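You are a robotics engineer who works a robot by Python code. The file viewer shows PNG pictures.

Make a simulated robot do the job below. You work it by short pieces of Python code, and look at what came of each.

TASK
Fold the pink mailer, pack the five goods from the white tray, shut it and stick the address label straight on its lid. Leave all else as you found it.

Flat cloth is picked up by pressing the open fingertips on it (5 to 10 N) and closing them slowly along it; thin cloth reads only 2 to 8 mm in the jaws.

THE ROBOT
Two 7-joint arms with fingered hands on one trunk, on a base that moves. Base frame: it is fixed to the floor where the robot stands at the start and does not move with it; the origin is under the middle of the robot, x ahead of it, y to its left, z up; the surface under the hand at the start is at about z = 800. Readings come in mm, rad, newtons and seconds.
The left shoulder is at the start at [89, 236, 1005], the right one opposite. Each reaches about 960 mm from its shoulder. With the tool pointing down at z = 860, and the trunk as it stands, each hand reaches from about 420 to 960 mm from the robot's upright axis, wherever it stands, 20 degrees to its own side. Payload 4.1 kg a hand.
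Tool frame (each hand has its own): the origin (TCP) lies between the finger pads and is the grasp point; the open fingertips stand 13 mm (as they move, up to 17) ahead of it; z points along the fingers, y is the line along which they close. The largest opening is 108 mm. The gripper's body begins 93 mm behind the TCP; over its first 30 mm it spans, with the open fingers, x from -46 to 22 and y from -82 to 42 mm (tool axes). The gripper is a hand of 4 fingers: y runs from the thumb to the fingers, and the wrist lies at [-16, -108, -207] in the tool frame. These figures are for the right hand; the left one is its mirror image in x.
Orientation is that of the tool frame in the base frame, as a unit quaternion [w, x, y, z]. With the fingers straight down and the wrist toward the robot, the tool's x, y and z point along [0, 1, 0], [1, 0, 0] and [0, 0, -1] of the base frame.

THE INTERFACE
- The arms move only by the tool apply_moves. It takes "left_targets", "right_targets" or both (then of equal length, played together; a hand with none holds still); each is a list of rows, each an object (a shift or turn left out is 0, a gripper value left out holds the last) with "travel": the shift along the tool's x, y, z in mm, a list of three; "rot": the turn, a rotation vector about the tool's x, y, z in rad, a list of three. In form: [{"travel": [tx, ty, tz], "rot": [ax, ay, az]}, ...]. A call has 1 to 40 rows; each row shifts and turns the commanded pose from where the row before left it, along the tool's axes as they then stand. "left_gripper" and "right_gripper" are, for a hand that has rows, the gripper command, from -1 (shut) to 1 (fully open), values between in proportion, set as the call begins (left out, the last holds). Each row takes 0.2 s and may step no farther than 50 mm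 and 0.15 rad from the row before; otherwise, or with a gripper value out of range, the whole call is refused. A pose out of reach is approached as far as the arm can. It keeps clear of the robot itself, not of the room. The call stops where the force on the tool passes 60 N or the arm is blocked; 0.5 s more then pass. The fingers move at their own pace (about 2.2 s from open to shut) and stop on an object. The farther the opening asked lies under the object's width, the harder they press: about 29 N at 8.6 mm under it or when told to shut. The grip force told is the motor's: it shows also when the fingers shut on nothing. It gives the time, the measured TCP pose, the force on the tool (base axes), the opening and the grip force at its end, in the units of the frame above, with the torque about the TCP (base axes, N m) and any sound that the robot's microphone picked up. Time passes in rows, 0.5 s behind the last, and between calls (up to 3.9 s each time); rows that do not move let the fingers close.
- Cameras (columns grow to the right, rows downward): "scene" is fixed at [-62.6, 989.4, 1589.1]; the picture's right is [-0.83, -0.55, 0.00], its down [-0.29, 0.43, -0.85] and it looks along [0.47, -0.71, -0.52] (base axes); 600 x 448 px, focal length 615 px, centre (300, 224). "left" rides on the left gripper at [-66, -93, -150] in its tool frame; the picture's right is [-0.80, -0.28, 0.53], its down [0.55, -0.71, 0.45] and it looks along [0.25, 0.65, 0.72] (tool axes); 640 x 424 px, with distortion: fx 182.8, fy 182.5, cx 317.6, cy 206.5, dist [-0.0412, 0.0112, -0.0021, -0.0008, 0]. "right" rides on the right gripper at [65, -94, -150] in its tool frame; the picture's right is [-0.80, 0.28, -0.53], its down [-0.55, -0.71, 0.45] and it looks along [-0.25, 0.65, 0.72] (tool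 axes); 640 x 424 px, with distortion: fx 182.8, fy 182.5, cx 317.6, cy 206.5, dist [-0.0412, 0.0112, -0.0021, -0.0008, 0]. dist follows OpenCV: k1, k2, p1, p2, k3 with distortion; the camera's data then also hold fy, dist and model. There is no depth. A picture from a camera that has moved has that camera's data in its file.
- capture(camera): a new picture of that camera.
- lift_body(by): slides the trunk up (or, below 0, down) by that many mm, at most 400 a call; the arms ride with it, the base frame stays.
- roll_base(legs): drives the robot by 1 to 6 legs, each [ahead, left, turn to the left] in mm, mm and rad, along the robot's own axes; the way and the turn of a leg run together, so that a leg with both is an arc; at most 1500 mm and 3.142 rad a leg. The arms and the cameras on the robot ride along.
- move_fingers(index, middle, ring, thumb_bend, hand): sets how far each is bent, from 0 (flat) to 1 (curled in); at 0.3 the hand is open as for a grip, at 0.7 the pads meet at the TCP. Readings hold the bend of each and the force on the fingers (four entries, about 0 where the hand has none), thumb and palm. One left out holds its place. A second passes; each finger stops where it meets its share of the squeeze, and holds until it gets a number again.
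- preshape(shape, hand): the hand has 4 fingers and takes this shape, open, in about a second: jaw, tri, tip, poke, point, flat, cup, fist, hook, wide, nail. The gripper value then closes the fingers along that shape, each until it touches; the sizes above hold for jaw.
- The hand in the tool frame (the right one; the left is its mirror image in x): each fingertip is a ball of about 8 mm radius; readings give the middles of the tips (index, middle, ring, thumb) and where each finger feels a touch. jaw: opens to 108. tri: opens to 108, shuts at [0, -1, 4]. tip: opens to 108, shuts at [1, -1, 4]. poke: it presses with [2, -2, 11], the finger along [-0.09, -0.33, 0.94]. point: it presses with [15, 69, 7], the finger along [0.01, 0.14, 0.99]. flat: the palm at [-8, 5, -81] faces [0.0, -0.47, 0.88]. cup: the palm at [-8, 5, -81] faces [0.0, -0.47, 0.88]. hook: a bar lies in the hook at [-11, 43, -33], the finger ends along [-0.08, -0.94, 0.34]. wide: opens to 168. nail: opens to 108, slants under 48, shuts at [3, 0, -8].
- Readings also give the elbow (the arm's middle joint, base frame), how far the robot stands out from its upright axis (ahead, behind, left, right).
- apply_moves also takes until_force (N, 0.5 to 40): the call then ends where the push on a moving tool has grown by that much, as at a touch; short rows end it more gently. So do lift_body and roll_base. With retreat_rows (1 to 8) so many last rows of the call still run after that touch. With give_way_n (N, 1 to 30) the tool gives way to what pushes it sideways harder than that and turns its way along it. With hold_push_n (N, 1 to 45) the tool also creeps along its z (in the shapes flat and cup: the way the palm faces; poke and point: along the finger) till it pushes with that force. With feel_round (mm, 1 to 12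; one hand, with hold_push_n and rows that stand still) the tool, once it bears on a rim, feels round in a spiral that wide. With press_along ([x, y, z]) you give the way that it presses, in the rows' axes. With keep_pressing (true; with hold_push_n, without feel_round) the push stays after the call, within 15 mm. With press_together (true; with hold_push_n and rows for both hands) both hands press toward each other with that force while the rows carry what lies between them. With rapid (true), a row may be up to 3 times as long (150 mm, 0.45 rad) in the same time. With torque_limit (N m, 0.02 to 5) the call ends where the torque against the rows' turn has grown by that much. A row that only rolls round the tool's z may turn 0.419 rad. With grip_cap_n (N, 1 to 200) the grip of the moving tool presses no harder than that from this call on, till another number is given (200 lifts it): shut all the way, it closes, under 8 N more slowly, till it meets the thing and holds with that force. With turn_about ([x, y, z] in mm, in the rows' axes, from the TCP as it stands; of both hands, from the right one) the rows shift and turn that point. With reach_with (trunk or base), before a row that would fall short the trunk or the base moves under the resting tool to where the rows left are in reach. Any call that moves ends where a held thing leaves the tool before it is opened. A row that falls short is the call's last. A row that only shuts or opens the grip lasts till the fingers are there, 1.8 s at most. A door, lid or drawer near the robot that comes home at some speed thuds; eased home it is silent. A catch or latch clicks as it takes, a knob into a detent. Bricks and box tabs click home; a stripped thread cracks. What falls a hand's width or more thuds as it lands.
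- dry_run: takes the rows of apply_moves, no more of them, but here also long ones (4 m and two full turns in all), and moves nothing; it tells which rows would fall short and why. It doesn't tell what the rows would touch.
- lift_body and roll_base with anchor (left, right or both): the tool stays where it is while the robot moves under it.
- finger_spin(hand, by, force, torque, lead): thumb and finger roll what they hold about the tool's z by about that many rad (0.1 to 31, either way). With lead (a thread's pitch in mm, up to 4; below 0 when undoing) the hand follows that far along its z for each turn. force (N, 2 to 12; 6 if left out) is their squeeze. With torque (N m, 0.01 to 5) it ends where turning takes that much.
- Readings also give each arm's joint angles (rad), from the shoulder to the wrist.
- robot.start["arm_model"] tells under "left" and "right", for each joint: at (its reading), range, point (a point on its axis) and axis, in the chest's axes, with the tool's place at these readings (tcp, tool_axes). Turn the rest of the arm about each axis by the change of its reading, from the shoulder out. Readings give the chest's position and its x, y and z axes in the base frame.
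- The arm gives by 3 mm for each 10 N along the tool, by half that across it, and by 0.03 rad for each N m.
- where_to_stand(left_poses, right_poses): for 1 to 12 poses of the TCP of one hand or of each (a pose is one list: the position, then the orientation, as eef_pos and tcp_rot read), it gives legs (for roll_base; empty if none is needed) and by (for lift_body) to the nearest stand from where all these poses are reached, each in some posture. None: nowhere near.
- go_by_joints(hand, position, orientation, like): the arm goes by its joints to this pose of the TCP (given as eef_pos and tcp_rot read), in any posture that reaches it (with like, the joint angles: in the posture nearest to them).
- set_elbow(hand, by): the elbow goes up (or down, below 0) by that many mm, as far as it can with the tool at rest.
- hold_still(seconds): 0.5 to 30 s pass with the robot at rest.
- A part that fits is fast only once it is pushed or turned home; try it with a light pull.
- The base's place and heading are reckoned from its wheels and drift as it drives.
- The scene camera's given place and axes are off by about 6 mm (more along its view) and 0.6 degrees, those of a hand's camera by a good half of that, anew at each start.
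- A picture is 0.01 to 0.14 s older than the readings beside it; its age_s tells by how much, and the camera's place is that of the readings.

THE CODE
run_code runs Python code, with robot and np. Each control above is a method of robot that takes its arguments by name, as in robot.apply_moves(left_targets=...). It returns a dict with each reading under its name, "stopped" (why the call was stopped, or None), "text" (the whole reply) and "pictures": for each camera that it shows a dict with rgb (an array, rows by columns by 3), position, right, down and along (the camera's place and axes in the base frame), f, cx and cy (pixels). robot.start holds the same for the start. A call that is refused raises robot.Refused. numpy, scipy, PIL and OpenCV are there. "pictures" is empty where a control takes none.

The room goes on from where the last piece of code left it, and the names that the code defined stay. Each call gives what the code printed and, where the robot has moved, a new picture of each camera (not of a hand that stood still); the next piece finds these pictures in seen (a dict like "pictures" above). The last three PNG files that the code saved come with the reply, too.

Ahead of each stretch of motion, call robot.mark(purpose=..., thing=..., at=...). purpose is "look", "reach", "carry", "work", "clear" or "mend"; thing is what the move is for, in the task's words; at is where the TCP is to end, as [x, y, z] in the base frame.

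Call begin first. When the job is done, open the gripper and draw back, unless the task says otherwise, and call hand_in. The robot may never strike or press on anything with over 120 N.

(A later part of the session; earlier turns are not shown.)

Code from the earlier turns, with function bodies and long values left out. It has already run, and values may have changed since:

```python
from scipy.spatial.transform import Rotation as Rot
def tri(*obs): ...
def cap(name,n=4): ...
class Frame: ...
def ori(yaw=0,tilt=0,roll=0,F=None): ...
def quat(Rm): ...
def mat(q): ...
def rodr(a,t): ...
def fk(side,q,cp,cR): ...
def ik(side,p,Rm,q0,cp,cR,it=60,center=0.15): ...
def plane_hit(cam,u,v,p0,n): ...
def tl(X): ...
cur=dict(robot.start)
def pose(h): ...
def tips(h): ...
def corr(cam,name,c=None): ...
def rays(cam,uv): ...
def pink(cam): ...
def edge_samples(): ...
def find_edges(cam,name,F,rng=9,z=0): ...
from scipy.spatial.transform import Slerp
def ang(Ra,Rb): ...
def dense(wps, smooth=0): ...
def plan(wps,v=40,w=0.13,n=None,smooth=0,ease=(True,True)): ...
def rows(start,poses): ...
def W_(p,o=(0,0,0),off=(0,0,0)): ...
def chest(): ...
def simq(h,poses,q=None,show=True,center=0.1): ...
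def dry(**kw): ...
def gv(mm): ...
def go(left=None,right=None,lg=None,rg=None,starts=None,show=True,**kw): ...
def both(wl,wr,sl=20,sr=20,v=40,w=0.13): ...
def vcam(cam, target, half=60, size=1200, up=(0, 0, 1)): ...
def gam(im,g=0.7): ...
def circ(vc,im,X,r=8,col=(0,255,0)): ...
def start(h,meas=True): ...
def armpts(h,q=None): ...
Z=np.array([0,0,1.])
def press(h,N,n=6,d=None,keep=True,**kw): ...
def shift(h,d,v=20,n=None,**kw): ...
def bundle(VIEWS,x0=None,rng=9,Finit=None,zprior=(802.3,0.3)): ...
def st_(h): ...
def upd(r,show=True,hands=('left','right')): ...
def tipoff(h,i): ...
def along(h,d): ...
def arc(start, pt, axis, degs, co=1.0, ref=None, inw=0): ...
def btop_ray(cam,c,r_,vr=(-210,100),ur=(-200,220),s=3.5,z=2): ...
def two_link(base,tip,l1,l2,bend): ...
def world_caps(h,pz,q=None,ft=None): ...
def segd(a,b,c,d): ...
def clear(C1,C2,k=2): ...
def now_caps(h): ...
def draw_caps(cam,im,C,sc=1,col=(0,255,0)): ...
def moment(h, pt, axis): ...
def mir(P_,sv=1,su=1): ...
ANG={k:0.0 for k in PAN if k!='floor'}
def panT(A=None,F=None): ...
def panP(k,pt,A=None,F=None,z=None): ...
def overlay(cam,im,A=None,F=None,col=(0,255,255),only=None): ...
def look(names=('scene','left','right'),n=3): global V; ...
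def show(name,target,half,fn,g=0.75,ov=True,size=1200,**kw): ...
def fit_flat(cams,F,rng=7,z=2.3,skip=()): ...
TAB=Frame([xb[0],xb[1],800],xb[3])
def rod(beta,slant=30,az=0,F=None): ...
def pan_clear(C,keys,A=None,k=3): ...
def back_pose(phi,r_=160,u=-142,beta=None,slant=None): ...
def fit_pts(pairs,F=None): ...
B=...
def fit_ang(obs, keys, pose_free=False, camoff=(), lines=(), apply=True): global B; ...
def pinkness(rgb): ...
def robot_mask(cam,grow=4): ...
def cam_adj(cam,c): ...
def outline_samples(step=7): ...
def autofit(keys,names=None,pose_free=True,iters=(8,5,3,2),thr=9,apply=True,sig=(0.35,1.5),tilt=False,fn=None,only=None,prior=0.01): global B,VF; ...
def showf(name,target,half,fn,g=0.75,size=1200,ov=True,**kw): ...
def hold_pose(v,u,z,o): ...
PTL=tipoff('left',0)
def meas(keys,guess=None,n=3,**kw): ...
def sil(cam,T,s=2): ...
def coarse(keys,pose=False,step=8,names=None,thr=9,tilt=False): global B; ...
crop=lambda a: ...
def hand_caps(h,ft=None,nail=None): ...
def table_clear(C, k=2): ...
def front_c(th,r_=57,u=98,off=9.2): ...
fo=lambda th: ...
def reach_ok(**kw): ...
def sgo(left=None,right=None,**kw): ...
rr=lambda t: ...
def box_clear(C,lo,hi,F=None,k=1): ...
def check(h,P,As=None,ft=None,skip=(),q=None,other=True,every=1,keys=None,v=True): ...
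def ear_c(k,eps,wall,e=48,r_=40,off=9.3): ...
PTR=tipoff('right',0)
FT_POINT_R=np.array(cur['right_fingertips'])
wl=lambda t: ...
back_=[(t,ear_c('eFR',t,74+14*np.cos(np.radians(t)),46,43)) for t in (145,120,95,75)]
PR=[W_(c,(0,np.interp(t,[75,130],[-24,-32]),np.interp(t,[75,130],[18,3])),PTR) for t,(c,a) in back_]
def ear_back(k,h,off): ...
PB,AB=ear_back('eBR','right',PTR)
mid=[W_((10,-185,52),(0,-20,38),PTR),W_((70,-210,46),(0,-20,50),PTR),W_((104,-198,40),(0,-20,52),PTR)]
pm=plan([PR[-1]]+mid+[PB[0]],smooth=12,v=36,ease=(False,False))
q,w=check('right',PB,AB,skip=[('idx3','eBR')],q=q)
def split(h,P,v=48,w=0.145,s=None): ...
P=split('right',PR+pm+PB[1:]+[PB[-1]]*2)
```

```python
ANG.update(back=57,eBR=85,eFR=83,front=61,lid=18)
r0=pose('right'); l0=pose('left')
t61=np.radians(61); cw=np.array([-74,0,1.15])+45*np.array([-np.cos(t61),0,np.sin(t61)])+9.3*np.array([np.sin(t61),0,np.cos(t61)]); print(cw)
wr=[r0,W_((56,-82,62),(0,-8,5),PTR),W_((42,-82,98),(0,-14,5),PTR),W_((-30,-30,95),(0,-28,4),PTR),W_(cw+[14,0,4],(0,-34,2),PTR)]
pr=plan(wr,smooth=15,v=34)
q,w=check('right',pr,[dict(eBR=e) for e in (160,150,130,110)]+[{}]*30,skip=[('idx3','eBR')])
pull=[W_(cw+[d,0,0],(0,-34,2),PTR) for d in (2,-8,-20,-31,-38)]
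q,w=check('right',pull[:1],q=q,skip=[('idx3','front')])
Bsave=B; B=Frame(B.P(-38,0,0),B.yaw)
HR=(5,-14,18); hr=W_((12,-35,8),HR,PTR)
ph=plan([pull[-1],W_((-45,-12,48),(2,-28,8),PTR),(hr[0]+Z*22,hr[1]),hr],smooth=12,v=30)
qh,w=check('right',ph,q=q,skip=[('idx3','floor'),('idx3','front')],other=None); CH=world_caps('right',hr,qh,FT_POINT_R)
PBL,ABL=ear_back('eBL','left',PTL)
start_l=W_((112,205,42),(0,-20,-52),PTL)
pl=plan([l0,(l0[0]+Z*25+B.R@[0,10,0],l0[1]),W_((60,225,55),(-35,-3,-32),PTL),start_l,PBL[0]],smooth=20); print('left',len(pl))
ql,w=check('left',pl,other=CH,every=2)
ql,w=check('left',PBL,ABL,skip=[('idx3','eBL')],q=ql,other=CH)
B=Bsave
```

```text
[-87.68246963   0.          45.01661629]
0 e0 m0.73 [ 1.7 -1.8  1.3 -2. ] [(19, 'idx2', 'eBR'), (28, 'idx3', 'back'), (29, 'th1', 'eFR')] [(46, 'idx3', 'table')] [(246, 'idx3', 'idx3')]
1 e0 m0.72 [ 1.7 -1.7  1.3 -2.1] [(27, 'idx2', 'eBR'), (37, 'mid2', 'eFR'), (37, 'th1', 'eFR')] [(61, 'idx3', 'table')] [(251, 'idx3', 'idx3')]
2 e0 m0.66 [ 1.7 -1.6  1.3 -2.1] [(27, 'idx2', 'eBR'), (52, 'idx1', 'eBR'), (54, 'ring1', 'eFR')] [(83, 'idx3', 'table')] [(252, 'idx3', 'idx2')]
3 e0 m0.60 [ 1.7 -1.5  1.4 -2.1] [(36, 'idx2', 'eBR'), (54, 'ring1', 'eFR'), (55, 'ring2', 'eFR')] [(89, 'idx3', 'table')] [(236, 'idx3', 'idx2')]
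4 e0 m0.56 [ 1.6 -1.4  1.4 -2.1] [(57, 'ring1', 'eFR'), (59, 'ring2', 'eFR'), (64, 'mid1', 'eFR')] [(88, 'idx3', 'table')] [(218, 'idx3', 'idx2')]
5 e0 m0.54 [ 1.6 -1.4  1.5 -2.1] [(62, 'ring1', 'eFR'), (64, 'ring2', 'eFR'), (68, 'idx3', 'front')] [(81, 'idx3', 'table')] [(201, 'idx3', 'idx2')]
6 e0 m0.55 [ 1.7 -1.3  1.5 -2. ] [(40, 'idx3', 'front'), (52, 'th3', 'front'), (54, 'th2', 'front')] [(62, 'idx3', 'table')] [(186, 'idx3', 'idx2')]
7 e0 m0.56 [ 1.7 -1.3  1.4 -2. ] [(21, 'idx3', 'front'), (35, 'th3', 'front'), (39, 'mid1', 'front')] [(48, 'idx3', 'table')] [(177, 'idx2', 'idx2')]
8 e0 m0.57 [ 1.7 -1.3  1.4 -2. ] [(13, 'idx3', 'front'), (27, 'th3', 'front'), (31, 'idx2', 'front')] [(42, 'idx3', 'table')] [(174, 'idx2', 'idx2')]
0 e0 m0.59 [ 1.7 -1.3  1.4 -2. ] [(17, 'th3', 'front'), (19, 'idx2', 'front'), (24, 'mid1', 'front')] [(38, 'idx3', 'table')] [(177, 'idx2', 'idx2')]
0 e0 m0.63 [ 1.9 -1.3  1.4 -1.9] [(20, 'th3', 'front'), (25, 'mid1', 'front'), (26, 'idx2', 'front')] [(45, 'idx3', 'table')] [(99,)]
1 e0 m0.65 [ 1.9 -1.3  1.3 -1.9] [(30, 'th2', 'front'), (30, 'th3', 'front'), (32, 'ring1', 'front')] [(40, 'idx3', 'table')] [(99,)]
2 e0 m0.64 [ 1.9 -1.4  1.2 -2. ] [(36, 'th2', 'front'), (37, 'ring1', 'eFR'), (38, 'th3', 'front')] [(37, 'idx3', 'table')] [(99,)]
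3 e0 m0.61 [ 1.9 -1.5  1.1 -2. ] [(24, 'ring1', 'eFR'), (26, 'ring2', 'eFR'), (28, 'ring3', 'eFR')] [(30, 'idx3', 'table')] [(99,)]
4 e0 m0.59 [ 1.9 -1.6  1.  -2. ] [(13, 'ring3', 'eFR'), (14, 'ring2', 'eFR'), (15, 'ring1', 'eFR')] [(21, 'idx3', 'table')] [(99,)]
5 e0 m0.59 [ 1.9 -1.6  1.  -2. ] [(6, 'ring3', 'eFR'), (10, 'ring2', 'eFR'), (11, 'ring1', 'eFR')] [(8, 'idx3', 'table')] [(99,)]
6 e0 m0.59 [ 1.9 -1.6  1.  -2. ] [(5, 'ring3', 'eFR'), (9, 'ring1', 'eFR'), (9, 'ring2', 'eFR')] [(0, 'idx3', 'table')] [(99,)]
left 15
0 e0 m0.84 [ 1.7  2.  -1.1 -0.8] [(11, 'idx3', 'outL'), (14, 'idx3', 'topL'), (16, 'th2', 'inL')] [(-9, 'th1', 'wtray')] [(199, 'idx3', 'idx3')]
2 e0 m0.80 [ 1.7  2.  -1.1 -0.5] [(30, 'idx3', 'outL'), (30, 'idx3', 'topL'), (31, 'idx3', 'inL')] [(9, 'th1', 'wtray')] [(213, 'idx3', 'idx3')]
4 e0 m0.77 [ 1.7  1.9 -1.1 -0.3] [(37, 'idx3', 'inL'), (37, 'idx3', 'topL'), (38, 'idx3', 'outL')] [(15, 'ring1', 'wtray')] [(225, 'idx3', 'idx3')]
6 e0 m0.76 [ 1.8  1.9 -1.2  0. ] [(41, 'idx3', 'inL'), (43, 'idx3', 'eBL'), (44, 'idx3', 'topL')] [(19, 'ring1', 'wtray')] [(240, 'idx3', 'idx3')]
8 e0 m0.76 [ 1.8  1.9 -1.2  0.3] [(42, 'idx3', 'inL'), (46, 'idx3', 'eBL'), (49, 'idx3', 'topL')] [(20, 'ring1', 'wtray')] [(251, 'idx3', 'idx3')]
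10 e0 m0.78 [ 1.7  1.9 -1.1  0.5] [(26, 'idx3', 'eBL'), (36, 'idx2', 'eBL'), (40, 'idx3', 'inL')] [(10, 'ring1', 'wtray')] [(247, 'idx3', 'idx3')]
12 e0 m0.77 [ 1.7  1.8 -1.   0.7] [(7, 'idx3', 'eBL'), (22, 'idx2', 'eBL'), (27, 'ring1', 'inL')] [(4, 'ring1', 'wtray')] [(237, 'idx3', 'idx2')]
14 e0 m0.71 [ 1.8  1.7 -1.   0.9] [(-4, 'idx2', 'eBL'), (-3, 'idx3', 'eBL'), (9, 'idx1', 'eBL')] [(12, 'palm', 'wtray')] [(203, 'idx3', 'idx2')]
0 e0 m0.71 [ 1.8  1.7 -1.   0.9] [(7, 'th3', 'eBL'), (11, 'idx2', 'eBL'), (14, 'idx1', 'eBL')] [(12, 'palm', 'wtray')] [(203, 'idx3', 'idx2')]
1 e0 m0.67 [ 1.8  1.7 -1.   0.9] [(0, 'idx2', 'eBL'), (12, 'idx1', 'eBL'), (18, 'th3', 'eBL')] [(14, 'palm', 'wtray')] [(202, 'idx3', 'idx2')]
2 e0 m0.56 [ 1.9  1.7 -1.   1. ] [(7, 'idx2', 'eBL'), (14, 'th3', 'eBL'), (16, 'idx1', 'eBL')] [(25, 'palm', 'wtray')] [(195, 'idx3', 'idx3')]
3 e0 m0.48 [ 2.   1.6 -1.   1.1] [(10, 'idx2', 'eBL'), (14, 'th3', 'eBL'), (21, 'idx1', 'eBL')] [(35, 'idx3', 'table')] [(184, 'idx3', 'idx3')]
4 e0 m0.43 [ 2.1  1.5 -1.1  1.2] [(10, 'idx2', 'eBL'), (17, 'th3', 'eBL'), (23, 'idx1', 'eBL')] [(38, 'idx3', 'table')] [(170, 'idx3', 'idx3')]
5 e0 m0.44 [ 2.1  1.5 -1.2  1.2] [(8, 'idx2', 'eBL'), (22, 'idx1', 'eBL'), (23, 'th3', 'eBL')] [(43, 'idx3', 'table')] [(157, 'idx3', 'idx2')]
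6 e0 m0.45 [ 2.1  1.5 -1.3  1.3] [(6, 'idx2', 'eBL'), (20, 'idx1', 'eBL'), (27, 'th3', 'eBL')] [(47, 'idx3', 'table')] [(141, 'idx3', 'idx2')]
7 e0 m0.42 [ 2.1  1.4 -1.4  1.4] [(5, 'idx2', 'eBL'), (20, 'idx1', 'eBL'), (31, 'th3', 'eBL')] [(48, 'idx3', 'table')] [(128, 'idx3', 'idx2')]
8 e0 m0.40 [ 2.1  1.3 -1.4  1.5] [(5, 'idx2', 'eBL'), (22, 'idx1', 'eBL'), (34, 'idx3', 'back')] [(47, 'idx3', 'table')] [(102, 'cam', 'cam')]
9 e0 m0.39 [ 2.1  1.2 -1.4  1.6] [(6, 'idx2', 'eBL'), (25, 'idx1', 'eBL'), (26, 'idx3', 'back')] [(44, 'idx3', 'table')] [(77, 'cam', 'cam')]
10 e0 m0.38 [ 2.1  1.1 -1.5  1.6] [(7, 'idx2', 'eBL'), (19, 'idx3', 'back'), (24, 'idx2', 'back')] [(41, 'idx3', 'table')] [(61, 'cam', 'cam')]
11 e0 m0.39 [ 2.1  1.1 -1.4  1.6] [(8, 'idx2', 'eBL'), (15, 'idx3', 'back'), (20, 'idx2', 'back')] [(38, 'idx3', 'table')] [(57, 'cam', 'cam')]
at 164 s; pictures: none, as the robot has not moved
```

```python
lm=W_((22,228,62),(-35,-3,-32),PTL)
pl=[l0]*3+plan([l0,(l0[0]+Z*25+B.R@[0,5,0],l0[1]),lm],smooth=15)
PRr=split('right',pr+pull)
q,w=check('left',pl[4:],v=False); print(w,len(pl),len(PRr))
robot.mark(purpose='carry',thing='pink mailer',at=[float(a) for a in pull[-1][0]])
r=sgo(left=pl,right=PRr)
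B=Frame(B.P(-36,0,0),B.yaw); look(n=2); coarse(['back','lid','front'],pose=True,step=4); autofit(['back','lid','front','eFR','eBR'],iters=(4,3,2)); print(TAB.inv(B.o),B.yaw-TAB.yaw)
va=showf('scene',(0,0,40),260,'a.png'); vb=showf('left',(0,0,40),260,'b.png'); vc_=showf('right',(0,0,40),240,'c.png')
```

```text
3 13 14
Traceback (most recent call last):
  File "code88", line 6, in <module>
    r=sgo(left=pl,right=PRr)
  File "code74", line 6, in sgo
    if not reach_ok(left=left,right=right): raise RuntimeError('not in reach')
           ~~~~~~~~^^^^^^^^^^^^^^^^^^^^^^^
  File "code74", line 2, in reach_ok
    r=robot.dry_run(**{h+'_targets':rows(pose(h),ps) for h,ps in kw.items() if ps is not None}); ok='every row is in reach' in r['text']
Refused: give rows for one hand, or as many for the one as for the other
at 164 s; pictures: none, as the robot has not moved
```

```python
def reach_ok(**kw):
    kw={h:list(ps) for h,ps in kw.items() if ps is not None}; n=max(len(p) for p in kw.values())
    r=robot.dry_run(**{h+'_targets':rows(pose(h),ps+[ps[-1]]*(n-len(ps))) for h,ps in kw.items()}); ok='every row is in reach' in r['text'] and 'short' not in r['text']
    if not ok: print('DRY:',r['text'][:500])
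    return ok
r=sgo(left=pl,right=PRr)
B=Frame(B.P(-36,0,0),B.yaw); look(n=2); coarse(['back','lid','front'],pose=True,step=4); autofit(['back','lid','front','eFR','eBR'],iters=(4,3,2)); print(TAB.inv(B.o),B.yaw-TAB.yaw)
va=showf('scene',(0,0,40),260,'a.png'); vb=showf('left',(0,0,40),260,'b.png'); vc_=showf('right',(0,0,40),240,'c.png')
```

```text
t 168.4 stopped: None | 
  left box [-27.7 280.   44.6] F [ 0.  -0.4 -0.1] w 103.5 g 0.1 ff [0.0, 0.0, 0.0, 0.0, 0.0, 0.1]
  right box [-184.8  -15.2   82.6] F [ 0.4 -1.  -0.3] w 0.3 g 0.0 ff [0.5, 0.1, 0.0, 0.0, 0.0, 0.0]
  tips [[19.5, 228.9, 46.5], [4.3, 262.9, 72.2]] touch None [] mean [0. 0. 0.]
  tips [[-128.9, 1.5, 45.6], [-138.5, -4.5, 88.2]] touch [[15.7, 65.6, 6.0], None, None, None] [[-133.6, 2.0, 41.8]] mean [0. 0. 0.]
   left rows 14 meas-aim [  0.7  -0.4 -11.1] deg 2.54
   right rows 14 meas-aim [-1.4  2.  -0.5] deg 0.3
coarse [61.  12.5 58.5  5.  12.  -6.5]
{'back': (57.9, 0.7), 'lid': (15.7, 0.8), 'front': (59.3, 0.6), 'eFR': (73.6, 7.5), 'eBR': (86.6, 0.8)} pose [-2.8  2.  -0.8] n {'scene': 179, 'left': 109, 'right': 66} med 0.32
  cams {'scene': [-0.0, 0.0, -0.1, -0.0, 0.1, -0.1], 'left': [-0.0, -0.1, 0.2, -0.3, -0.1, -0.3], 'right': [0.1, 0.3, 0.2, 1.1, 0.3, -1.1]}
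[-133.97856889   14.52002004    0.        ] -0.8371570707496705
at 168 s; pictures: scene, right, left, a.png, b.png, c.png
```

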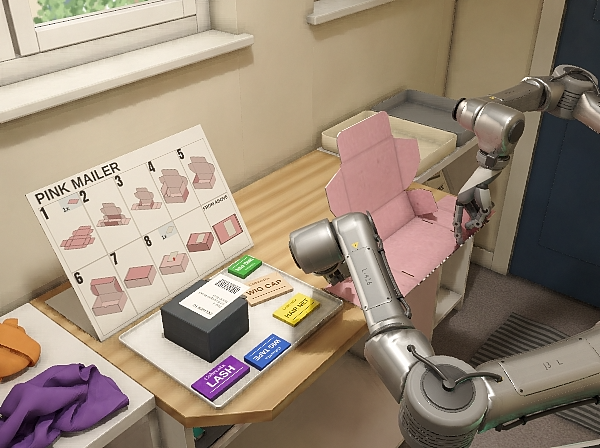

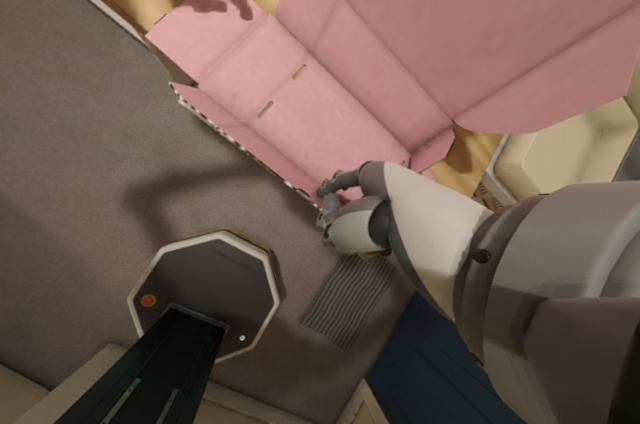

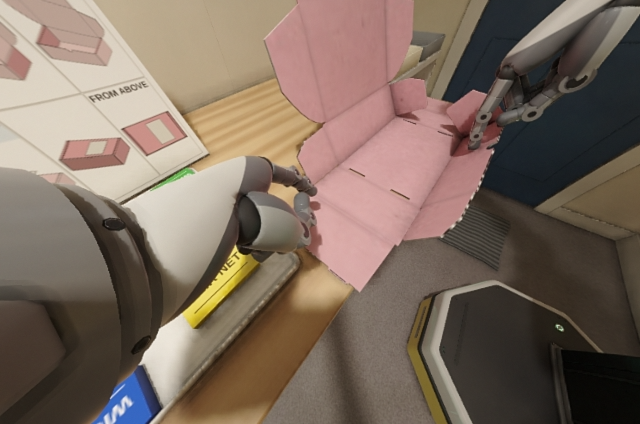

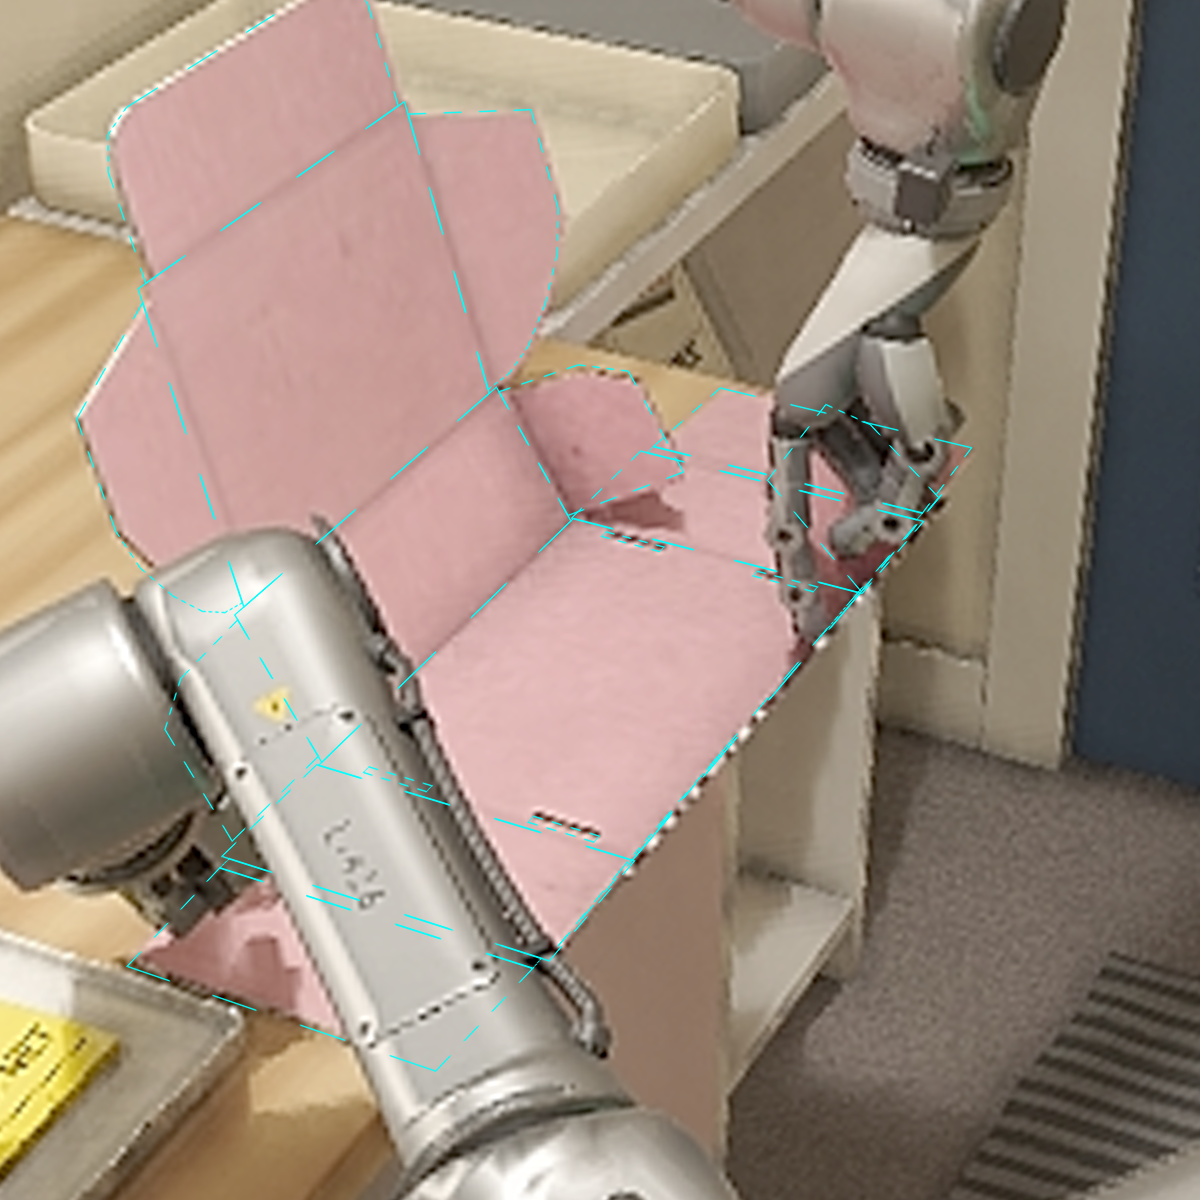

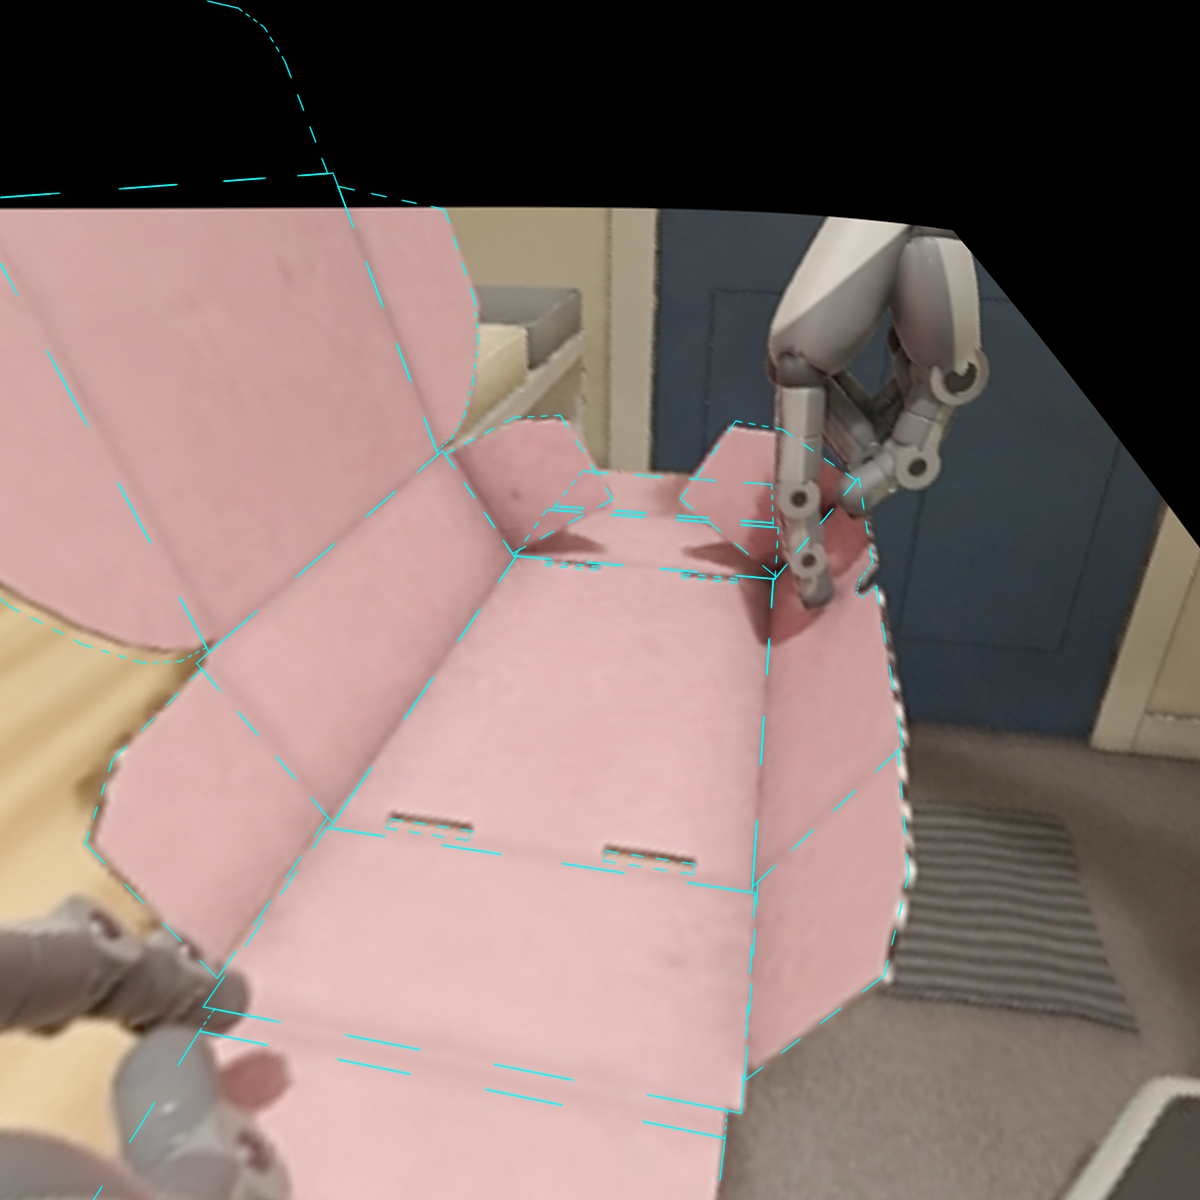

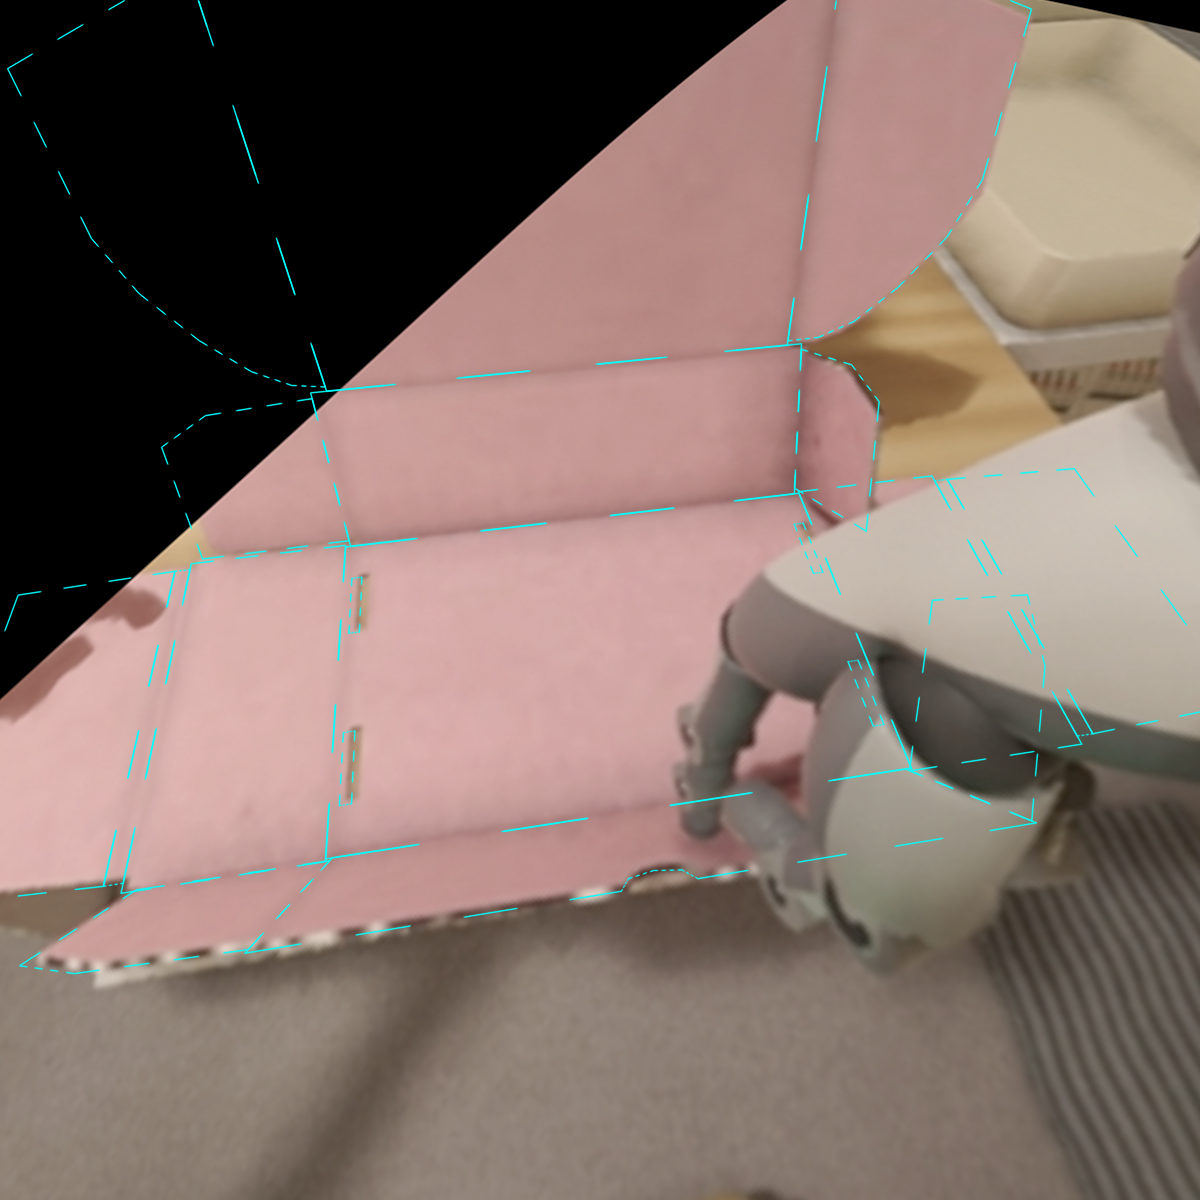

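```python
vb=showf('left',(0,270,5),110,'b.png'); va=showf('scene',(0,270,5),110,'a.png')
print(pose('left')[0],pose('right')[0]); print(cur['text'])
```

```text
[378.6 117.6 844.6] [ 204.2 -167.7  882.6]
time: 168.4
left_eef_pos: [378.6, 117.6, 844.6]
left_tcp_rot: [0.078, 0.869, 0.419, -0.251]
left_contact_force: [0.0, -0.4, -0.1]
left_torque: [0.01, 0.01, -0.01]
left_gripper_width: 103.5
left_gripper_force: 0.1
left_shape: point
left_bend: [0.28, 1.0, 1.0, 0.98]
left_finger forces: [0.0, 0.0, 0.0, 0.0, 0.0, 0.1]
left_fingertips: [[-15.0, 68.0, 0.6], [10.5, -7.5, -61.7], [27.0, -11.4, -68.9], [-10.7, 33.8, -28.7]]
left_joint angles: [1.035, 1.196, -0.761, 1.789, 1.927, -1.143, 0.253]
left_elbow: [79.5, 437.4, 981.7]
right_eef_pos: [204.2, -167.7, 882.6]
right_tcp_rot: [-0.222, 0.692, 0.66, -0.187]
right_contact_force: [0.3, -1.0, -0.3]
right_torque: [0.03, -0.05, -0.02]
right_gripper_width: 0.3
right_gripper_force: 0.0
right_shape: point
right_bend: [0.27, 0.99, 1.0, 0.99]
right_finger forces: [0.5, 0.1, 0.0, 0.0, 0.0, 0.0]
right_fingertips: [[15.3, 67.4, 0.1], [-11.3, -7.4, -61.4], [-26.8, -9.9, -67.9], [10.8, 35.6, -30.1]]
right_touch: [[15.7, 65.6, 6.0], -, -, -]
right_joint angles: [1.627, 0.922, -1.248, 1.876, -1.382, 1.559, -1.799]
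right_elbow: [164.3, -520.0, 1101.3]
left joints allow a turn about the tool's z of: [1.571, -2.967]
right joints allow a turn about the tool's z of: [5.585, -1.047]
trunk travel left (down, up): [-501.0, 439.0]
robot x, y, heading: [-247.8, -99.7, -0.019]
stands out: [711.0, 289.0, 621.0, 478.0]
chest position: [-245.1, -98.1, 993.0]
chest axes: [[0.9998, -0.0172, -0.0043], [0.0172, 0.9999, -0.0009], [0.0043, 0.0009, 1.0]]
at 168 s; pictures: b.png, a.png
```

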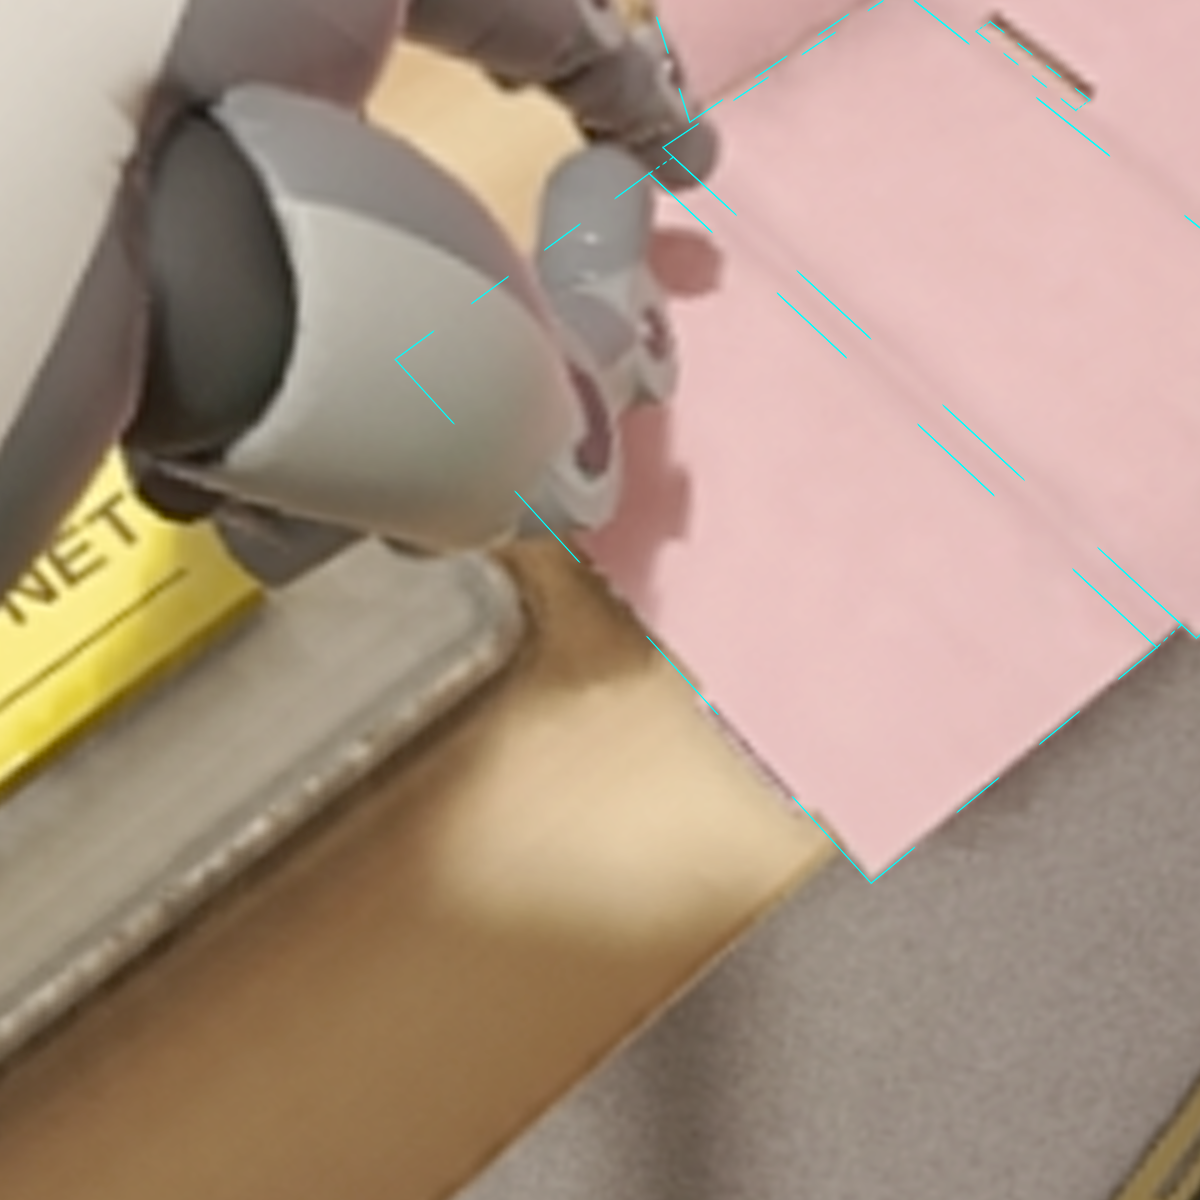

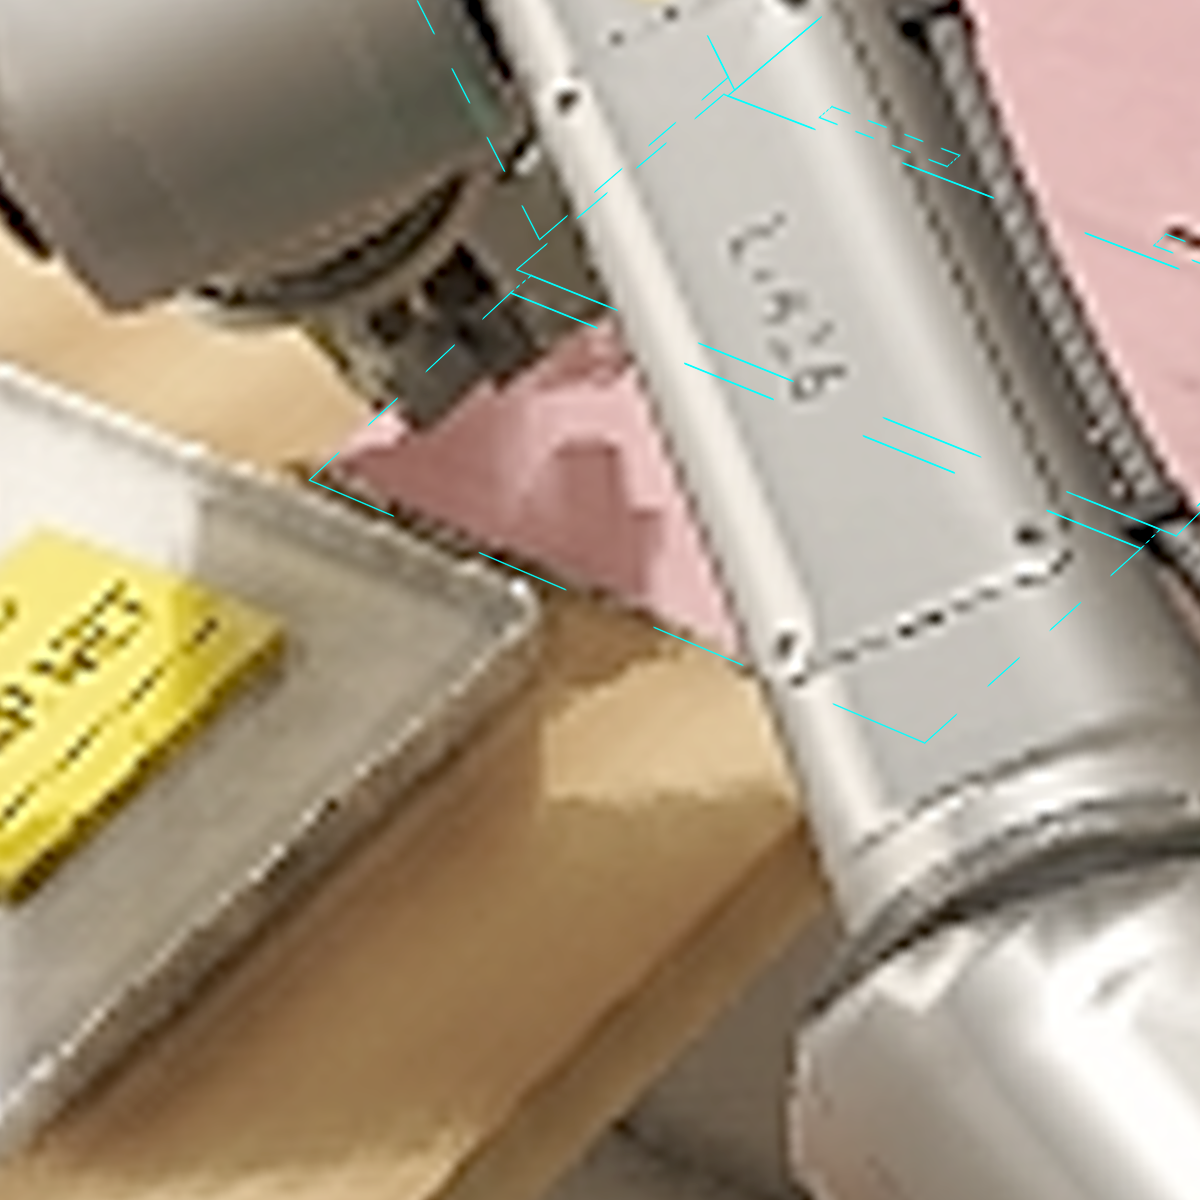

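```python
def start(h,meas=True):
    p,Rm=pose(h); F=np.array(cur.get(h+'_mean force',cur[h+'_contact_force'])); T=np.array(cur[h+'_torque'])
    if np.linalg.norm(F)<5: return (p,Rm)
    f=Rm.T@F; return (p-1.4*Rm@(f*[0.15,0.15,0.3]),Rot.from_rotvec(-T*0.036).as_matrix()@Rm)
ANG.update(eFR=83,eBR=86)
c0=B.inv(tips('right')[0]); print(c0)
pull=[W_(c0+d,(0,-34,2),PTR) for d in ([7,20,0],[7,48,0],[0,56,0],[-10,54,0],[-17,52,0])]
robot.mark(purpose='carry',thing='pink mailer',at=[float(a) for a in pull[-1][0]])
r=sgo(right=pull)
B=Frame(B.P(-15,0,0),B.yaw+1); look(n=2); coarse(['back','lid','front'],pose=True,step=2); autofit(['back','lid','front','eBR'],iters=(4,3,2)); print(TAB.inv(B.o),B.yaw-TAB.yaw,'overhang L/R',-191-TAB.inv(B.P(-69.3,250,0))[0],-191-TAB.inv(B.P(-69.3,-250,0))[0])
vb=showf('left',(0,150,20),200,'b.png')
```

```text
[-94.21808367 -18.2363825   45.64778761]
t 169.9 stopped: None | 
  right box [-166.4   16.6   83. ] F [ 0.3 -0.8  0. ] w 103.9 g 0.0 ff [0.5, 0.1, 0.0, 0.0, 0.0, 0.1]
  tips [[-110.5, 33.0, 45.8], [-120.0, 26.9, 88.5]] touch [[15.5, 65.0, 5.4], None, None, None] [[-115.4, 33.3, 42.8]] mean [0. 0. 0.]
   right rows 5 meas-aim [ 2.6  0.1 -0.7] deg 0.37
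coarse [57.9 15.7 59.8  0.   1.   6. ]
{'back': (56.7, 0.7), 'lid': (16.4, 0.8), 'front': (58.5, 0.4), 'eBR': (87.3, 1.9)} pose [ 0.3  0.6 -0.3] n {'scene': 171, 'left': 112, 'right': 81} med 0.36
  cams {'scene': [0.0, -0.1, -0.1, -0.1, 0.0, 0.0], 'left': [0.0, -0.1, -0.0, -0.2, -0.1, 0.2], 'right': [0.2, 0.3, 0.1, 0.1, 0.6, -1.5]}
[-148.7159392    16.35214253    0.        ] 2.2160682072414946 overhang L/R 36.6311215292078 17.297099536451725
at 170 s; pictures: scene, right, b.png
```

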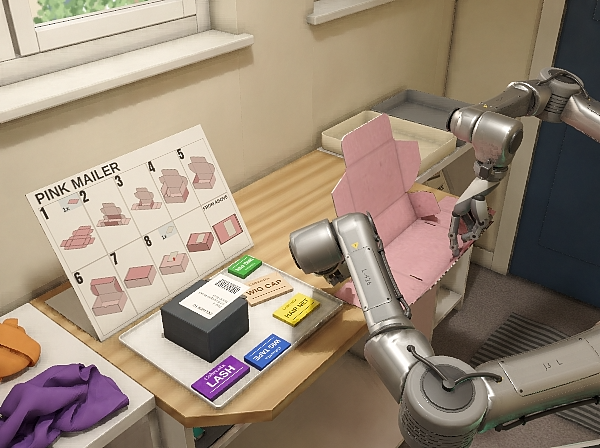

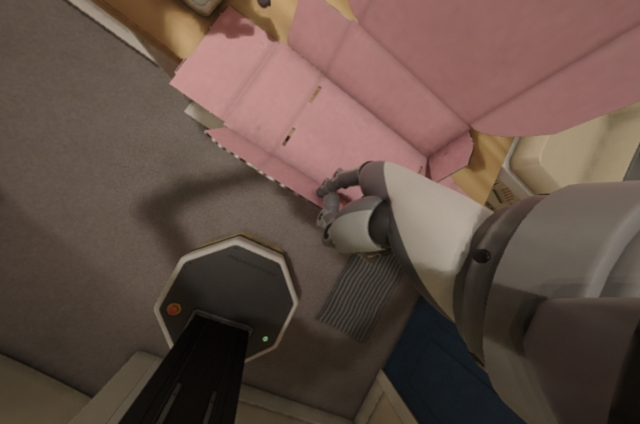

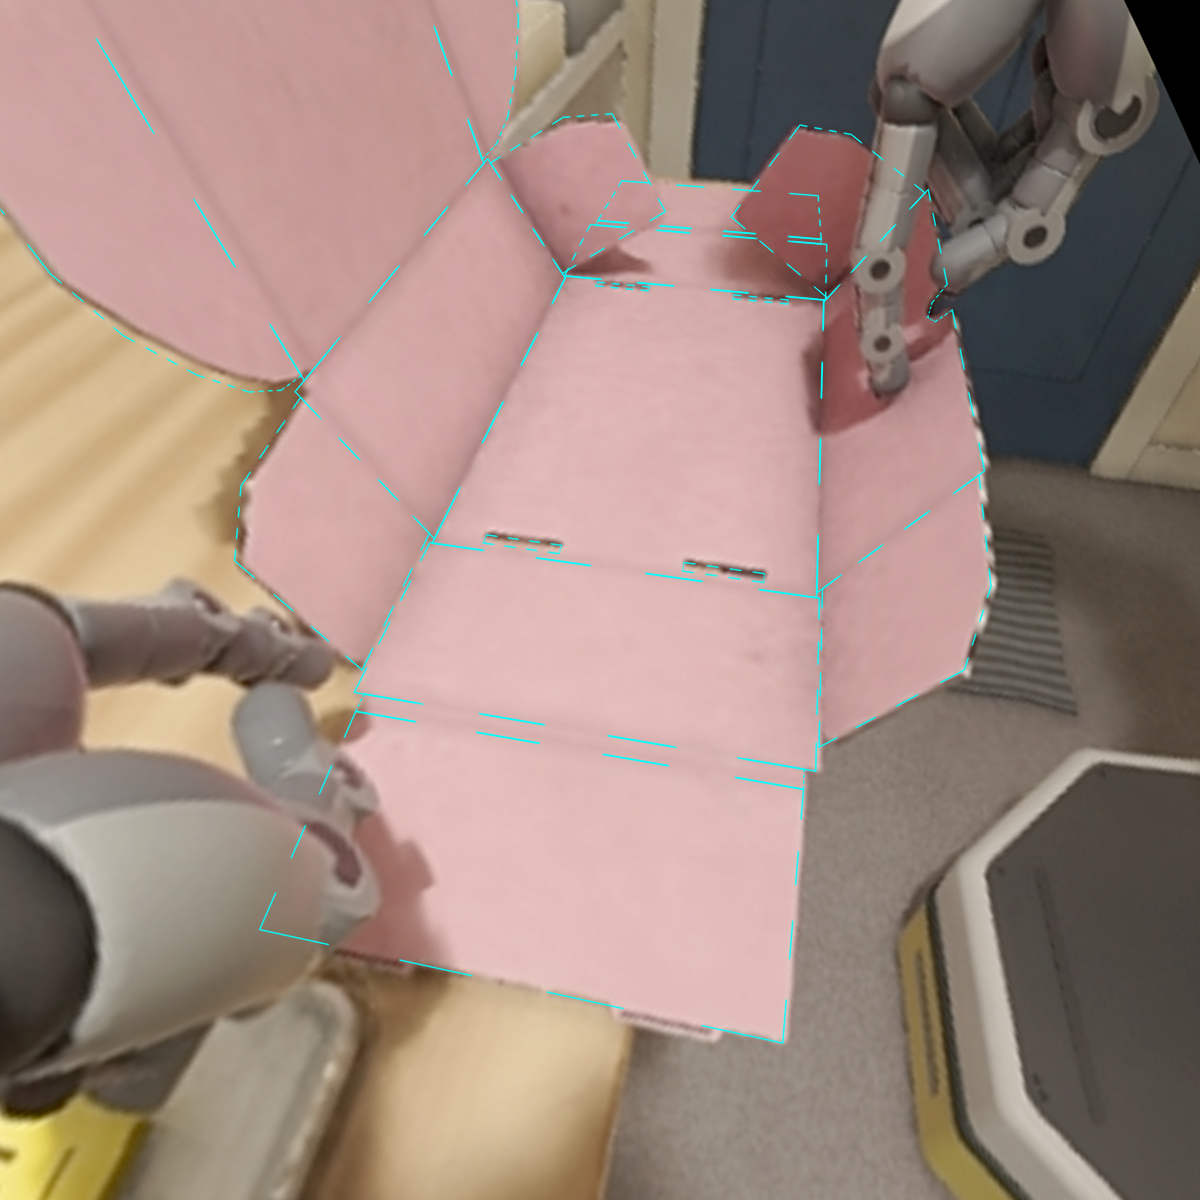

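```python
r0=pose('right'); l0=pose('left'); PTL=tipoff('left',0); FT_POINT_L=np.array(cur['left_fingertips'])
HR=(5,-14,17); hr=W_((15,-25,12),HR,PTR)
ph=plan([r0,W_((-45,8,48),(2,-28,8),PTR),(hr[0]+Z*22,hr[1]),hr],smooth=12,v=30)
qh,w=check('right',ph,skip=[('idx3','floor'),('idx3','front')],other=None,v=False); CH=world_caps('right',W_((15,-25,8),HR,PTR),qh,FT_POINT_R); print('hold',w,len(ph))
eb=(0,0,15,38,60,80,100,118,134,148,159,167); ws=(54,72,85,86,82,77,72,69,66,64,63,62)
EB=[ear_c('eBL',t,w_,np.interp(t,[0,60],[54,47]),np.interp(t,[0,60,110,160],[44,41,38,33])) for t,w_ in zip(eb,ws)]
EB[0]=(EB[0][0]+[5,0,0],dict(back=57))
OB=[(0,np.interp(t,[0,60,95,130,160],[-20,-20,-24,-14,-4]),-np.interp(t,[0,60,95,130,160],[52,38,25,12,6])) for t in eb]
PBL=[W_(c,o,PTL) for (c,a),o in zip(EB,OB)]; ABL=[a for c,a in EB]
pl=plan([l0,W_((112,212,44),(-8,-16,-48),PTL),PBL[0]],smooth=15,v=30)
ql,w=check('left',pl,other=CH)
ql,w=check('left',PBL,ABL,skip=[('idx3','eBL')],q=ql,other=CH); print(np.round([c for c,a in EB]).tolist())
print(reach_ok(left=pl,right=ph),reach_ok(left=pl+PBL[1:]))
```

```text
hold 4 7
0 e0 m0.76 [ 1.8  1.9 -1.1  0.3] [(30, 'idx3', 'eBL'), (36, 'idx2', 'eBL'), (37, 'idx3', 'inL')] [(18, 'ring1', 'wtray')] [(231, 'idx3', 'idx3')]
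1 e0 m0.78 [ 1.7  1.9 -1.1  0.3] [(26, 'idx3', 'eBL'), (33, 'idx2', 'eBL'), (37, 'idx3', 'inL')] [(16, 'ring1', 'wtray')] [(233, 'idx3', 'idx2')]
2 e0 m0.81 [ 1.7  1.9 -1.1  0.4] [(22, 'idx3', 'eBL'), (31, 'idx2', 'eBL'), (40, 'idx3', 'inL')] [(12, 'ring1', 'wtray')] [(235, 'idx3', 'idx2')]
3 e0 m0.83 [ 1.7  2.  -1.1  0.5] [(20, 'idx3', 'eBL'), (32, 'idx2', 'eBL'), (42, 'ring1', 'inL')] [(8, 'ring1', 'wtray')] [(238, 'idx3', 'idx2')]
4 e0 m0.83 [ 1.7  1.9 -1.1  0.6] [(18, 'idx3', 'eBL'), (32, 'idx2', 'eBL'), (37, 'ring1', 'inL')] [(3, 'ring1', 'wtray')] [(238, 'idx3', 'idx2')]
5 e0 m0.79 [ 1.7  1.9 -1.   0.7] [(6, 'idx3', 'eBL'), (16, 'idx2', 'eBL'), (26, 'ring1', 'inL')] [(-1, 'ring1', 'wtray')] [(219, 'idx3', 'idx2')]
6 e0 m0.75 [ 1.8  1.9 -1.   0.8] [(7, 'idx3', 'eBL'), (9, 'idx2', 'eBL'), (19, 'th3', 'eBL')] [(2, 'ring1', 'wtray')] [(206, 'idx3', 'idx2')]
7 e0 m0.74 [ 1.8  1.8 -1.   0.8] [(7, 'idx2', 'eBL'), (8, 'idx3', 'eBL'), (12, 'th3', 'eBL')] [(3, 'ring1', 'wtray')] [(200, 'idx3', 'idx2')]
0 e0 m0.74 [ 1.8  1.8 -1.   0.8] [(7, 'idx2', 'eBL'), (12, 'th3', 'eBL'), (15, 'idx1', 'eBL')] [(3, 'ring1', 'wtray')] [(200, 'idx3', 'idx2')]
1 e0 m0.67 [ 1.8  1.8 -1.   0.8] [(3, 'idx2', 'eBL'), (15, 'idx1', 'eBL'), (16, 'th3', 'eBL')] [(11, 'ring1', 'wtray')] [(195, 'idx3', 'idx2')]
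2 e0 m0.57 [ 1.9  1.8 -1.   0.9] [(10, 'idx2', 'eBL'), (12, 'th3', 'eBL'), (19, 'idx1', 'eBL')] [(21, 'ring1', 'wtray')] [(187, 'idx3', 'idx2')]
3 e0 m0.47 [ 2.   1.7 -1.   1. ] [(13, 'idx2', 'eBL'), (13, 'th3', 'eBL'), (24, 'idx1', 'eBL')] [(33, 'ring1', 'wtray')] [(175, 'idx3', 'idx3')]
4 e0 m0.41 [ 2.1  1.6 -1.1  1.1] [(12, 'idx2', 'eBL'), (16, 'th3', 'eBL'), (25, 'idx1', 'eBL')] [(39, 'idx3', 'table')] [(161, 'idx3', 'idx2')]
5 e0 m0.42 [ 2.1  1.6 -1.2  1.2] [(9, 'idx2', 'eBL'), (21, 'th3', 'eBL'), (23, 'idx1', 'eBL')] [(42, 'idx3', 'table')] [(147, 'idx3', 'idx2')]
6 e0 m0.43 [ 2.1  1.5 -1.3  1.3] [(5, 'idx2', 'eBL'), (19, 'idx1', 'eBL'), (25, 'th3', 'eBL')] [(45, 'idx3', 'table')] [(131, 'idx3', 'idx2')]
7 e0 m0.37 [ 2.1  1.4 -1.4  1.4] [(3, 'idx2', 'eBL'), (18, 'idx1', 'eBL'), (29, 'th3', 'eBL')] [(44, 'idx3', 'table')] [(117, 'idx3', 'idx2')]
8 e0 m0.34 [ 2.2  1.3 -1.4  1.5] [(3, 'idx2', 'eBL'), (19, 'idx1', 'eBL'), (31, 'idx2', 'back')] [(42, 'idx3', 'table')] [(94, 'cam', 'cam')]
9 e0 m0.32 [ 2.2  1.1 -1.4  1.6] [(4, 'idx2', 'eBL'), (22, 'idx1', 'eBL'), (24, 'idx3', 'back')] [(38, 'idx3', 'table')] [(70, 'cam', 'cam')]
10 e0 m0.31 [ 2.2  1.  -1.4  1.6] [(5, 'idx2', 'eBL'), (16, 'idx3', 'back'), (21, 'idx2', 'back')] [(34, 'idx3', 'table')] [(53, 'cam', 'cam')]
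11 e0 m0.33 [ 2.2  1.  -1.4  1.6] [(6, 'idx2', 'eBL'), (10, 'idx3', 'back'), (15, 'idx2', 'back')] [(32, 'idx3', 'table')] [(51, 'cam', 'cam')]
[[112.0, 167.0, 31.0], [96.0, 168.0, 40.0], [73.0, 166.0, 45.0], [54.0, 158.0, 45.0], [44.0, 145.0, 47.0], [39.0, 131.0, 50.0], [40.0, 114.0, 53.0], [45.0, 100.0, 52.0], [52.0, 88.0, 50.0], [60.0, 79.0, 46.0], [66.0, 73.0, 42.0], [72.0, 70.0, 40.0]]
True True
at 170 s; pictures: scene
```

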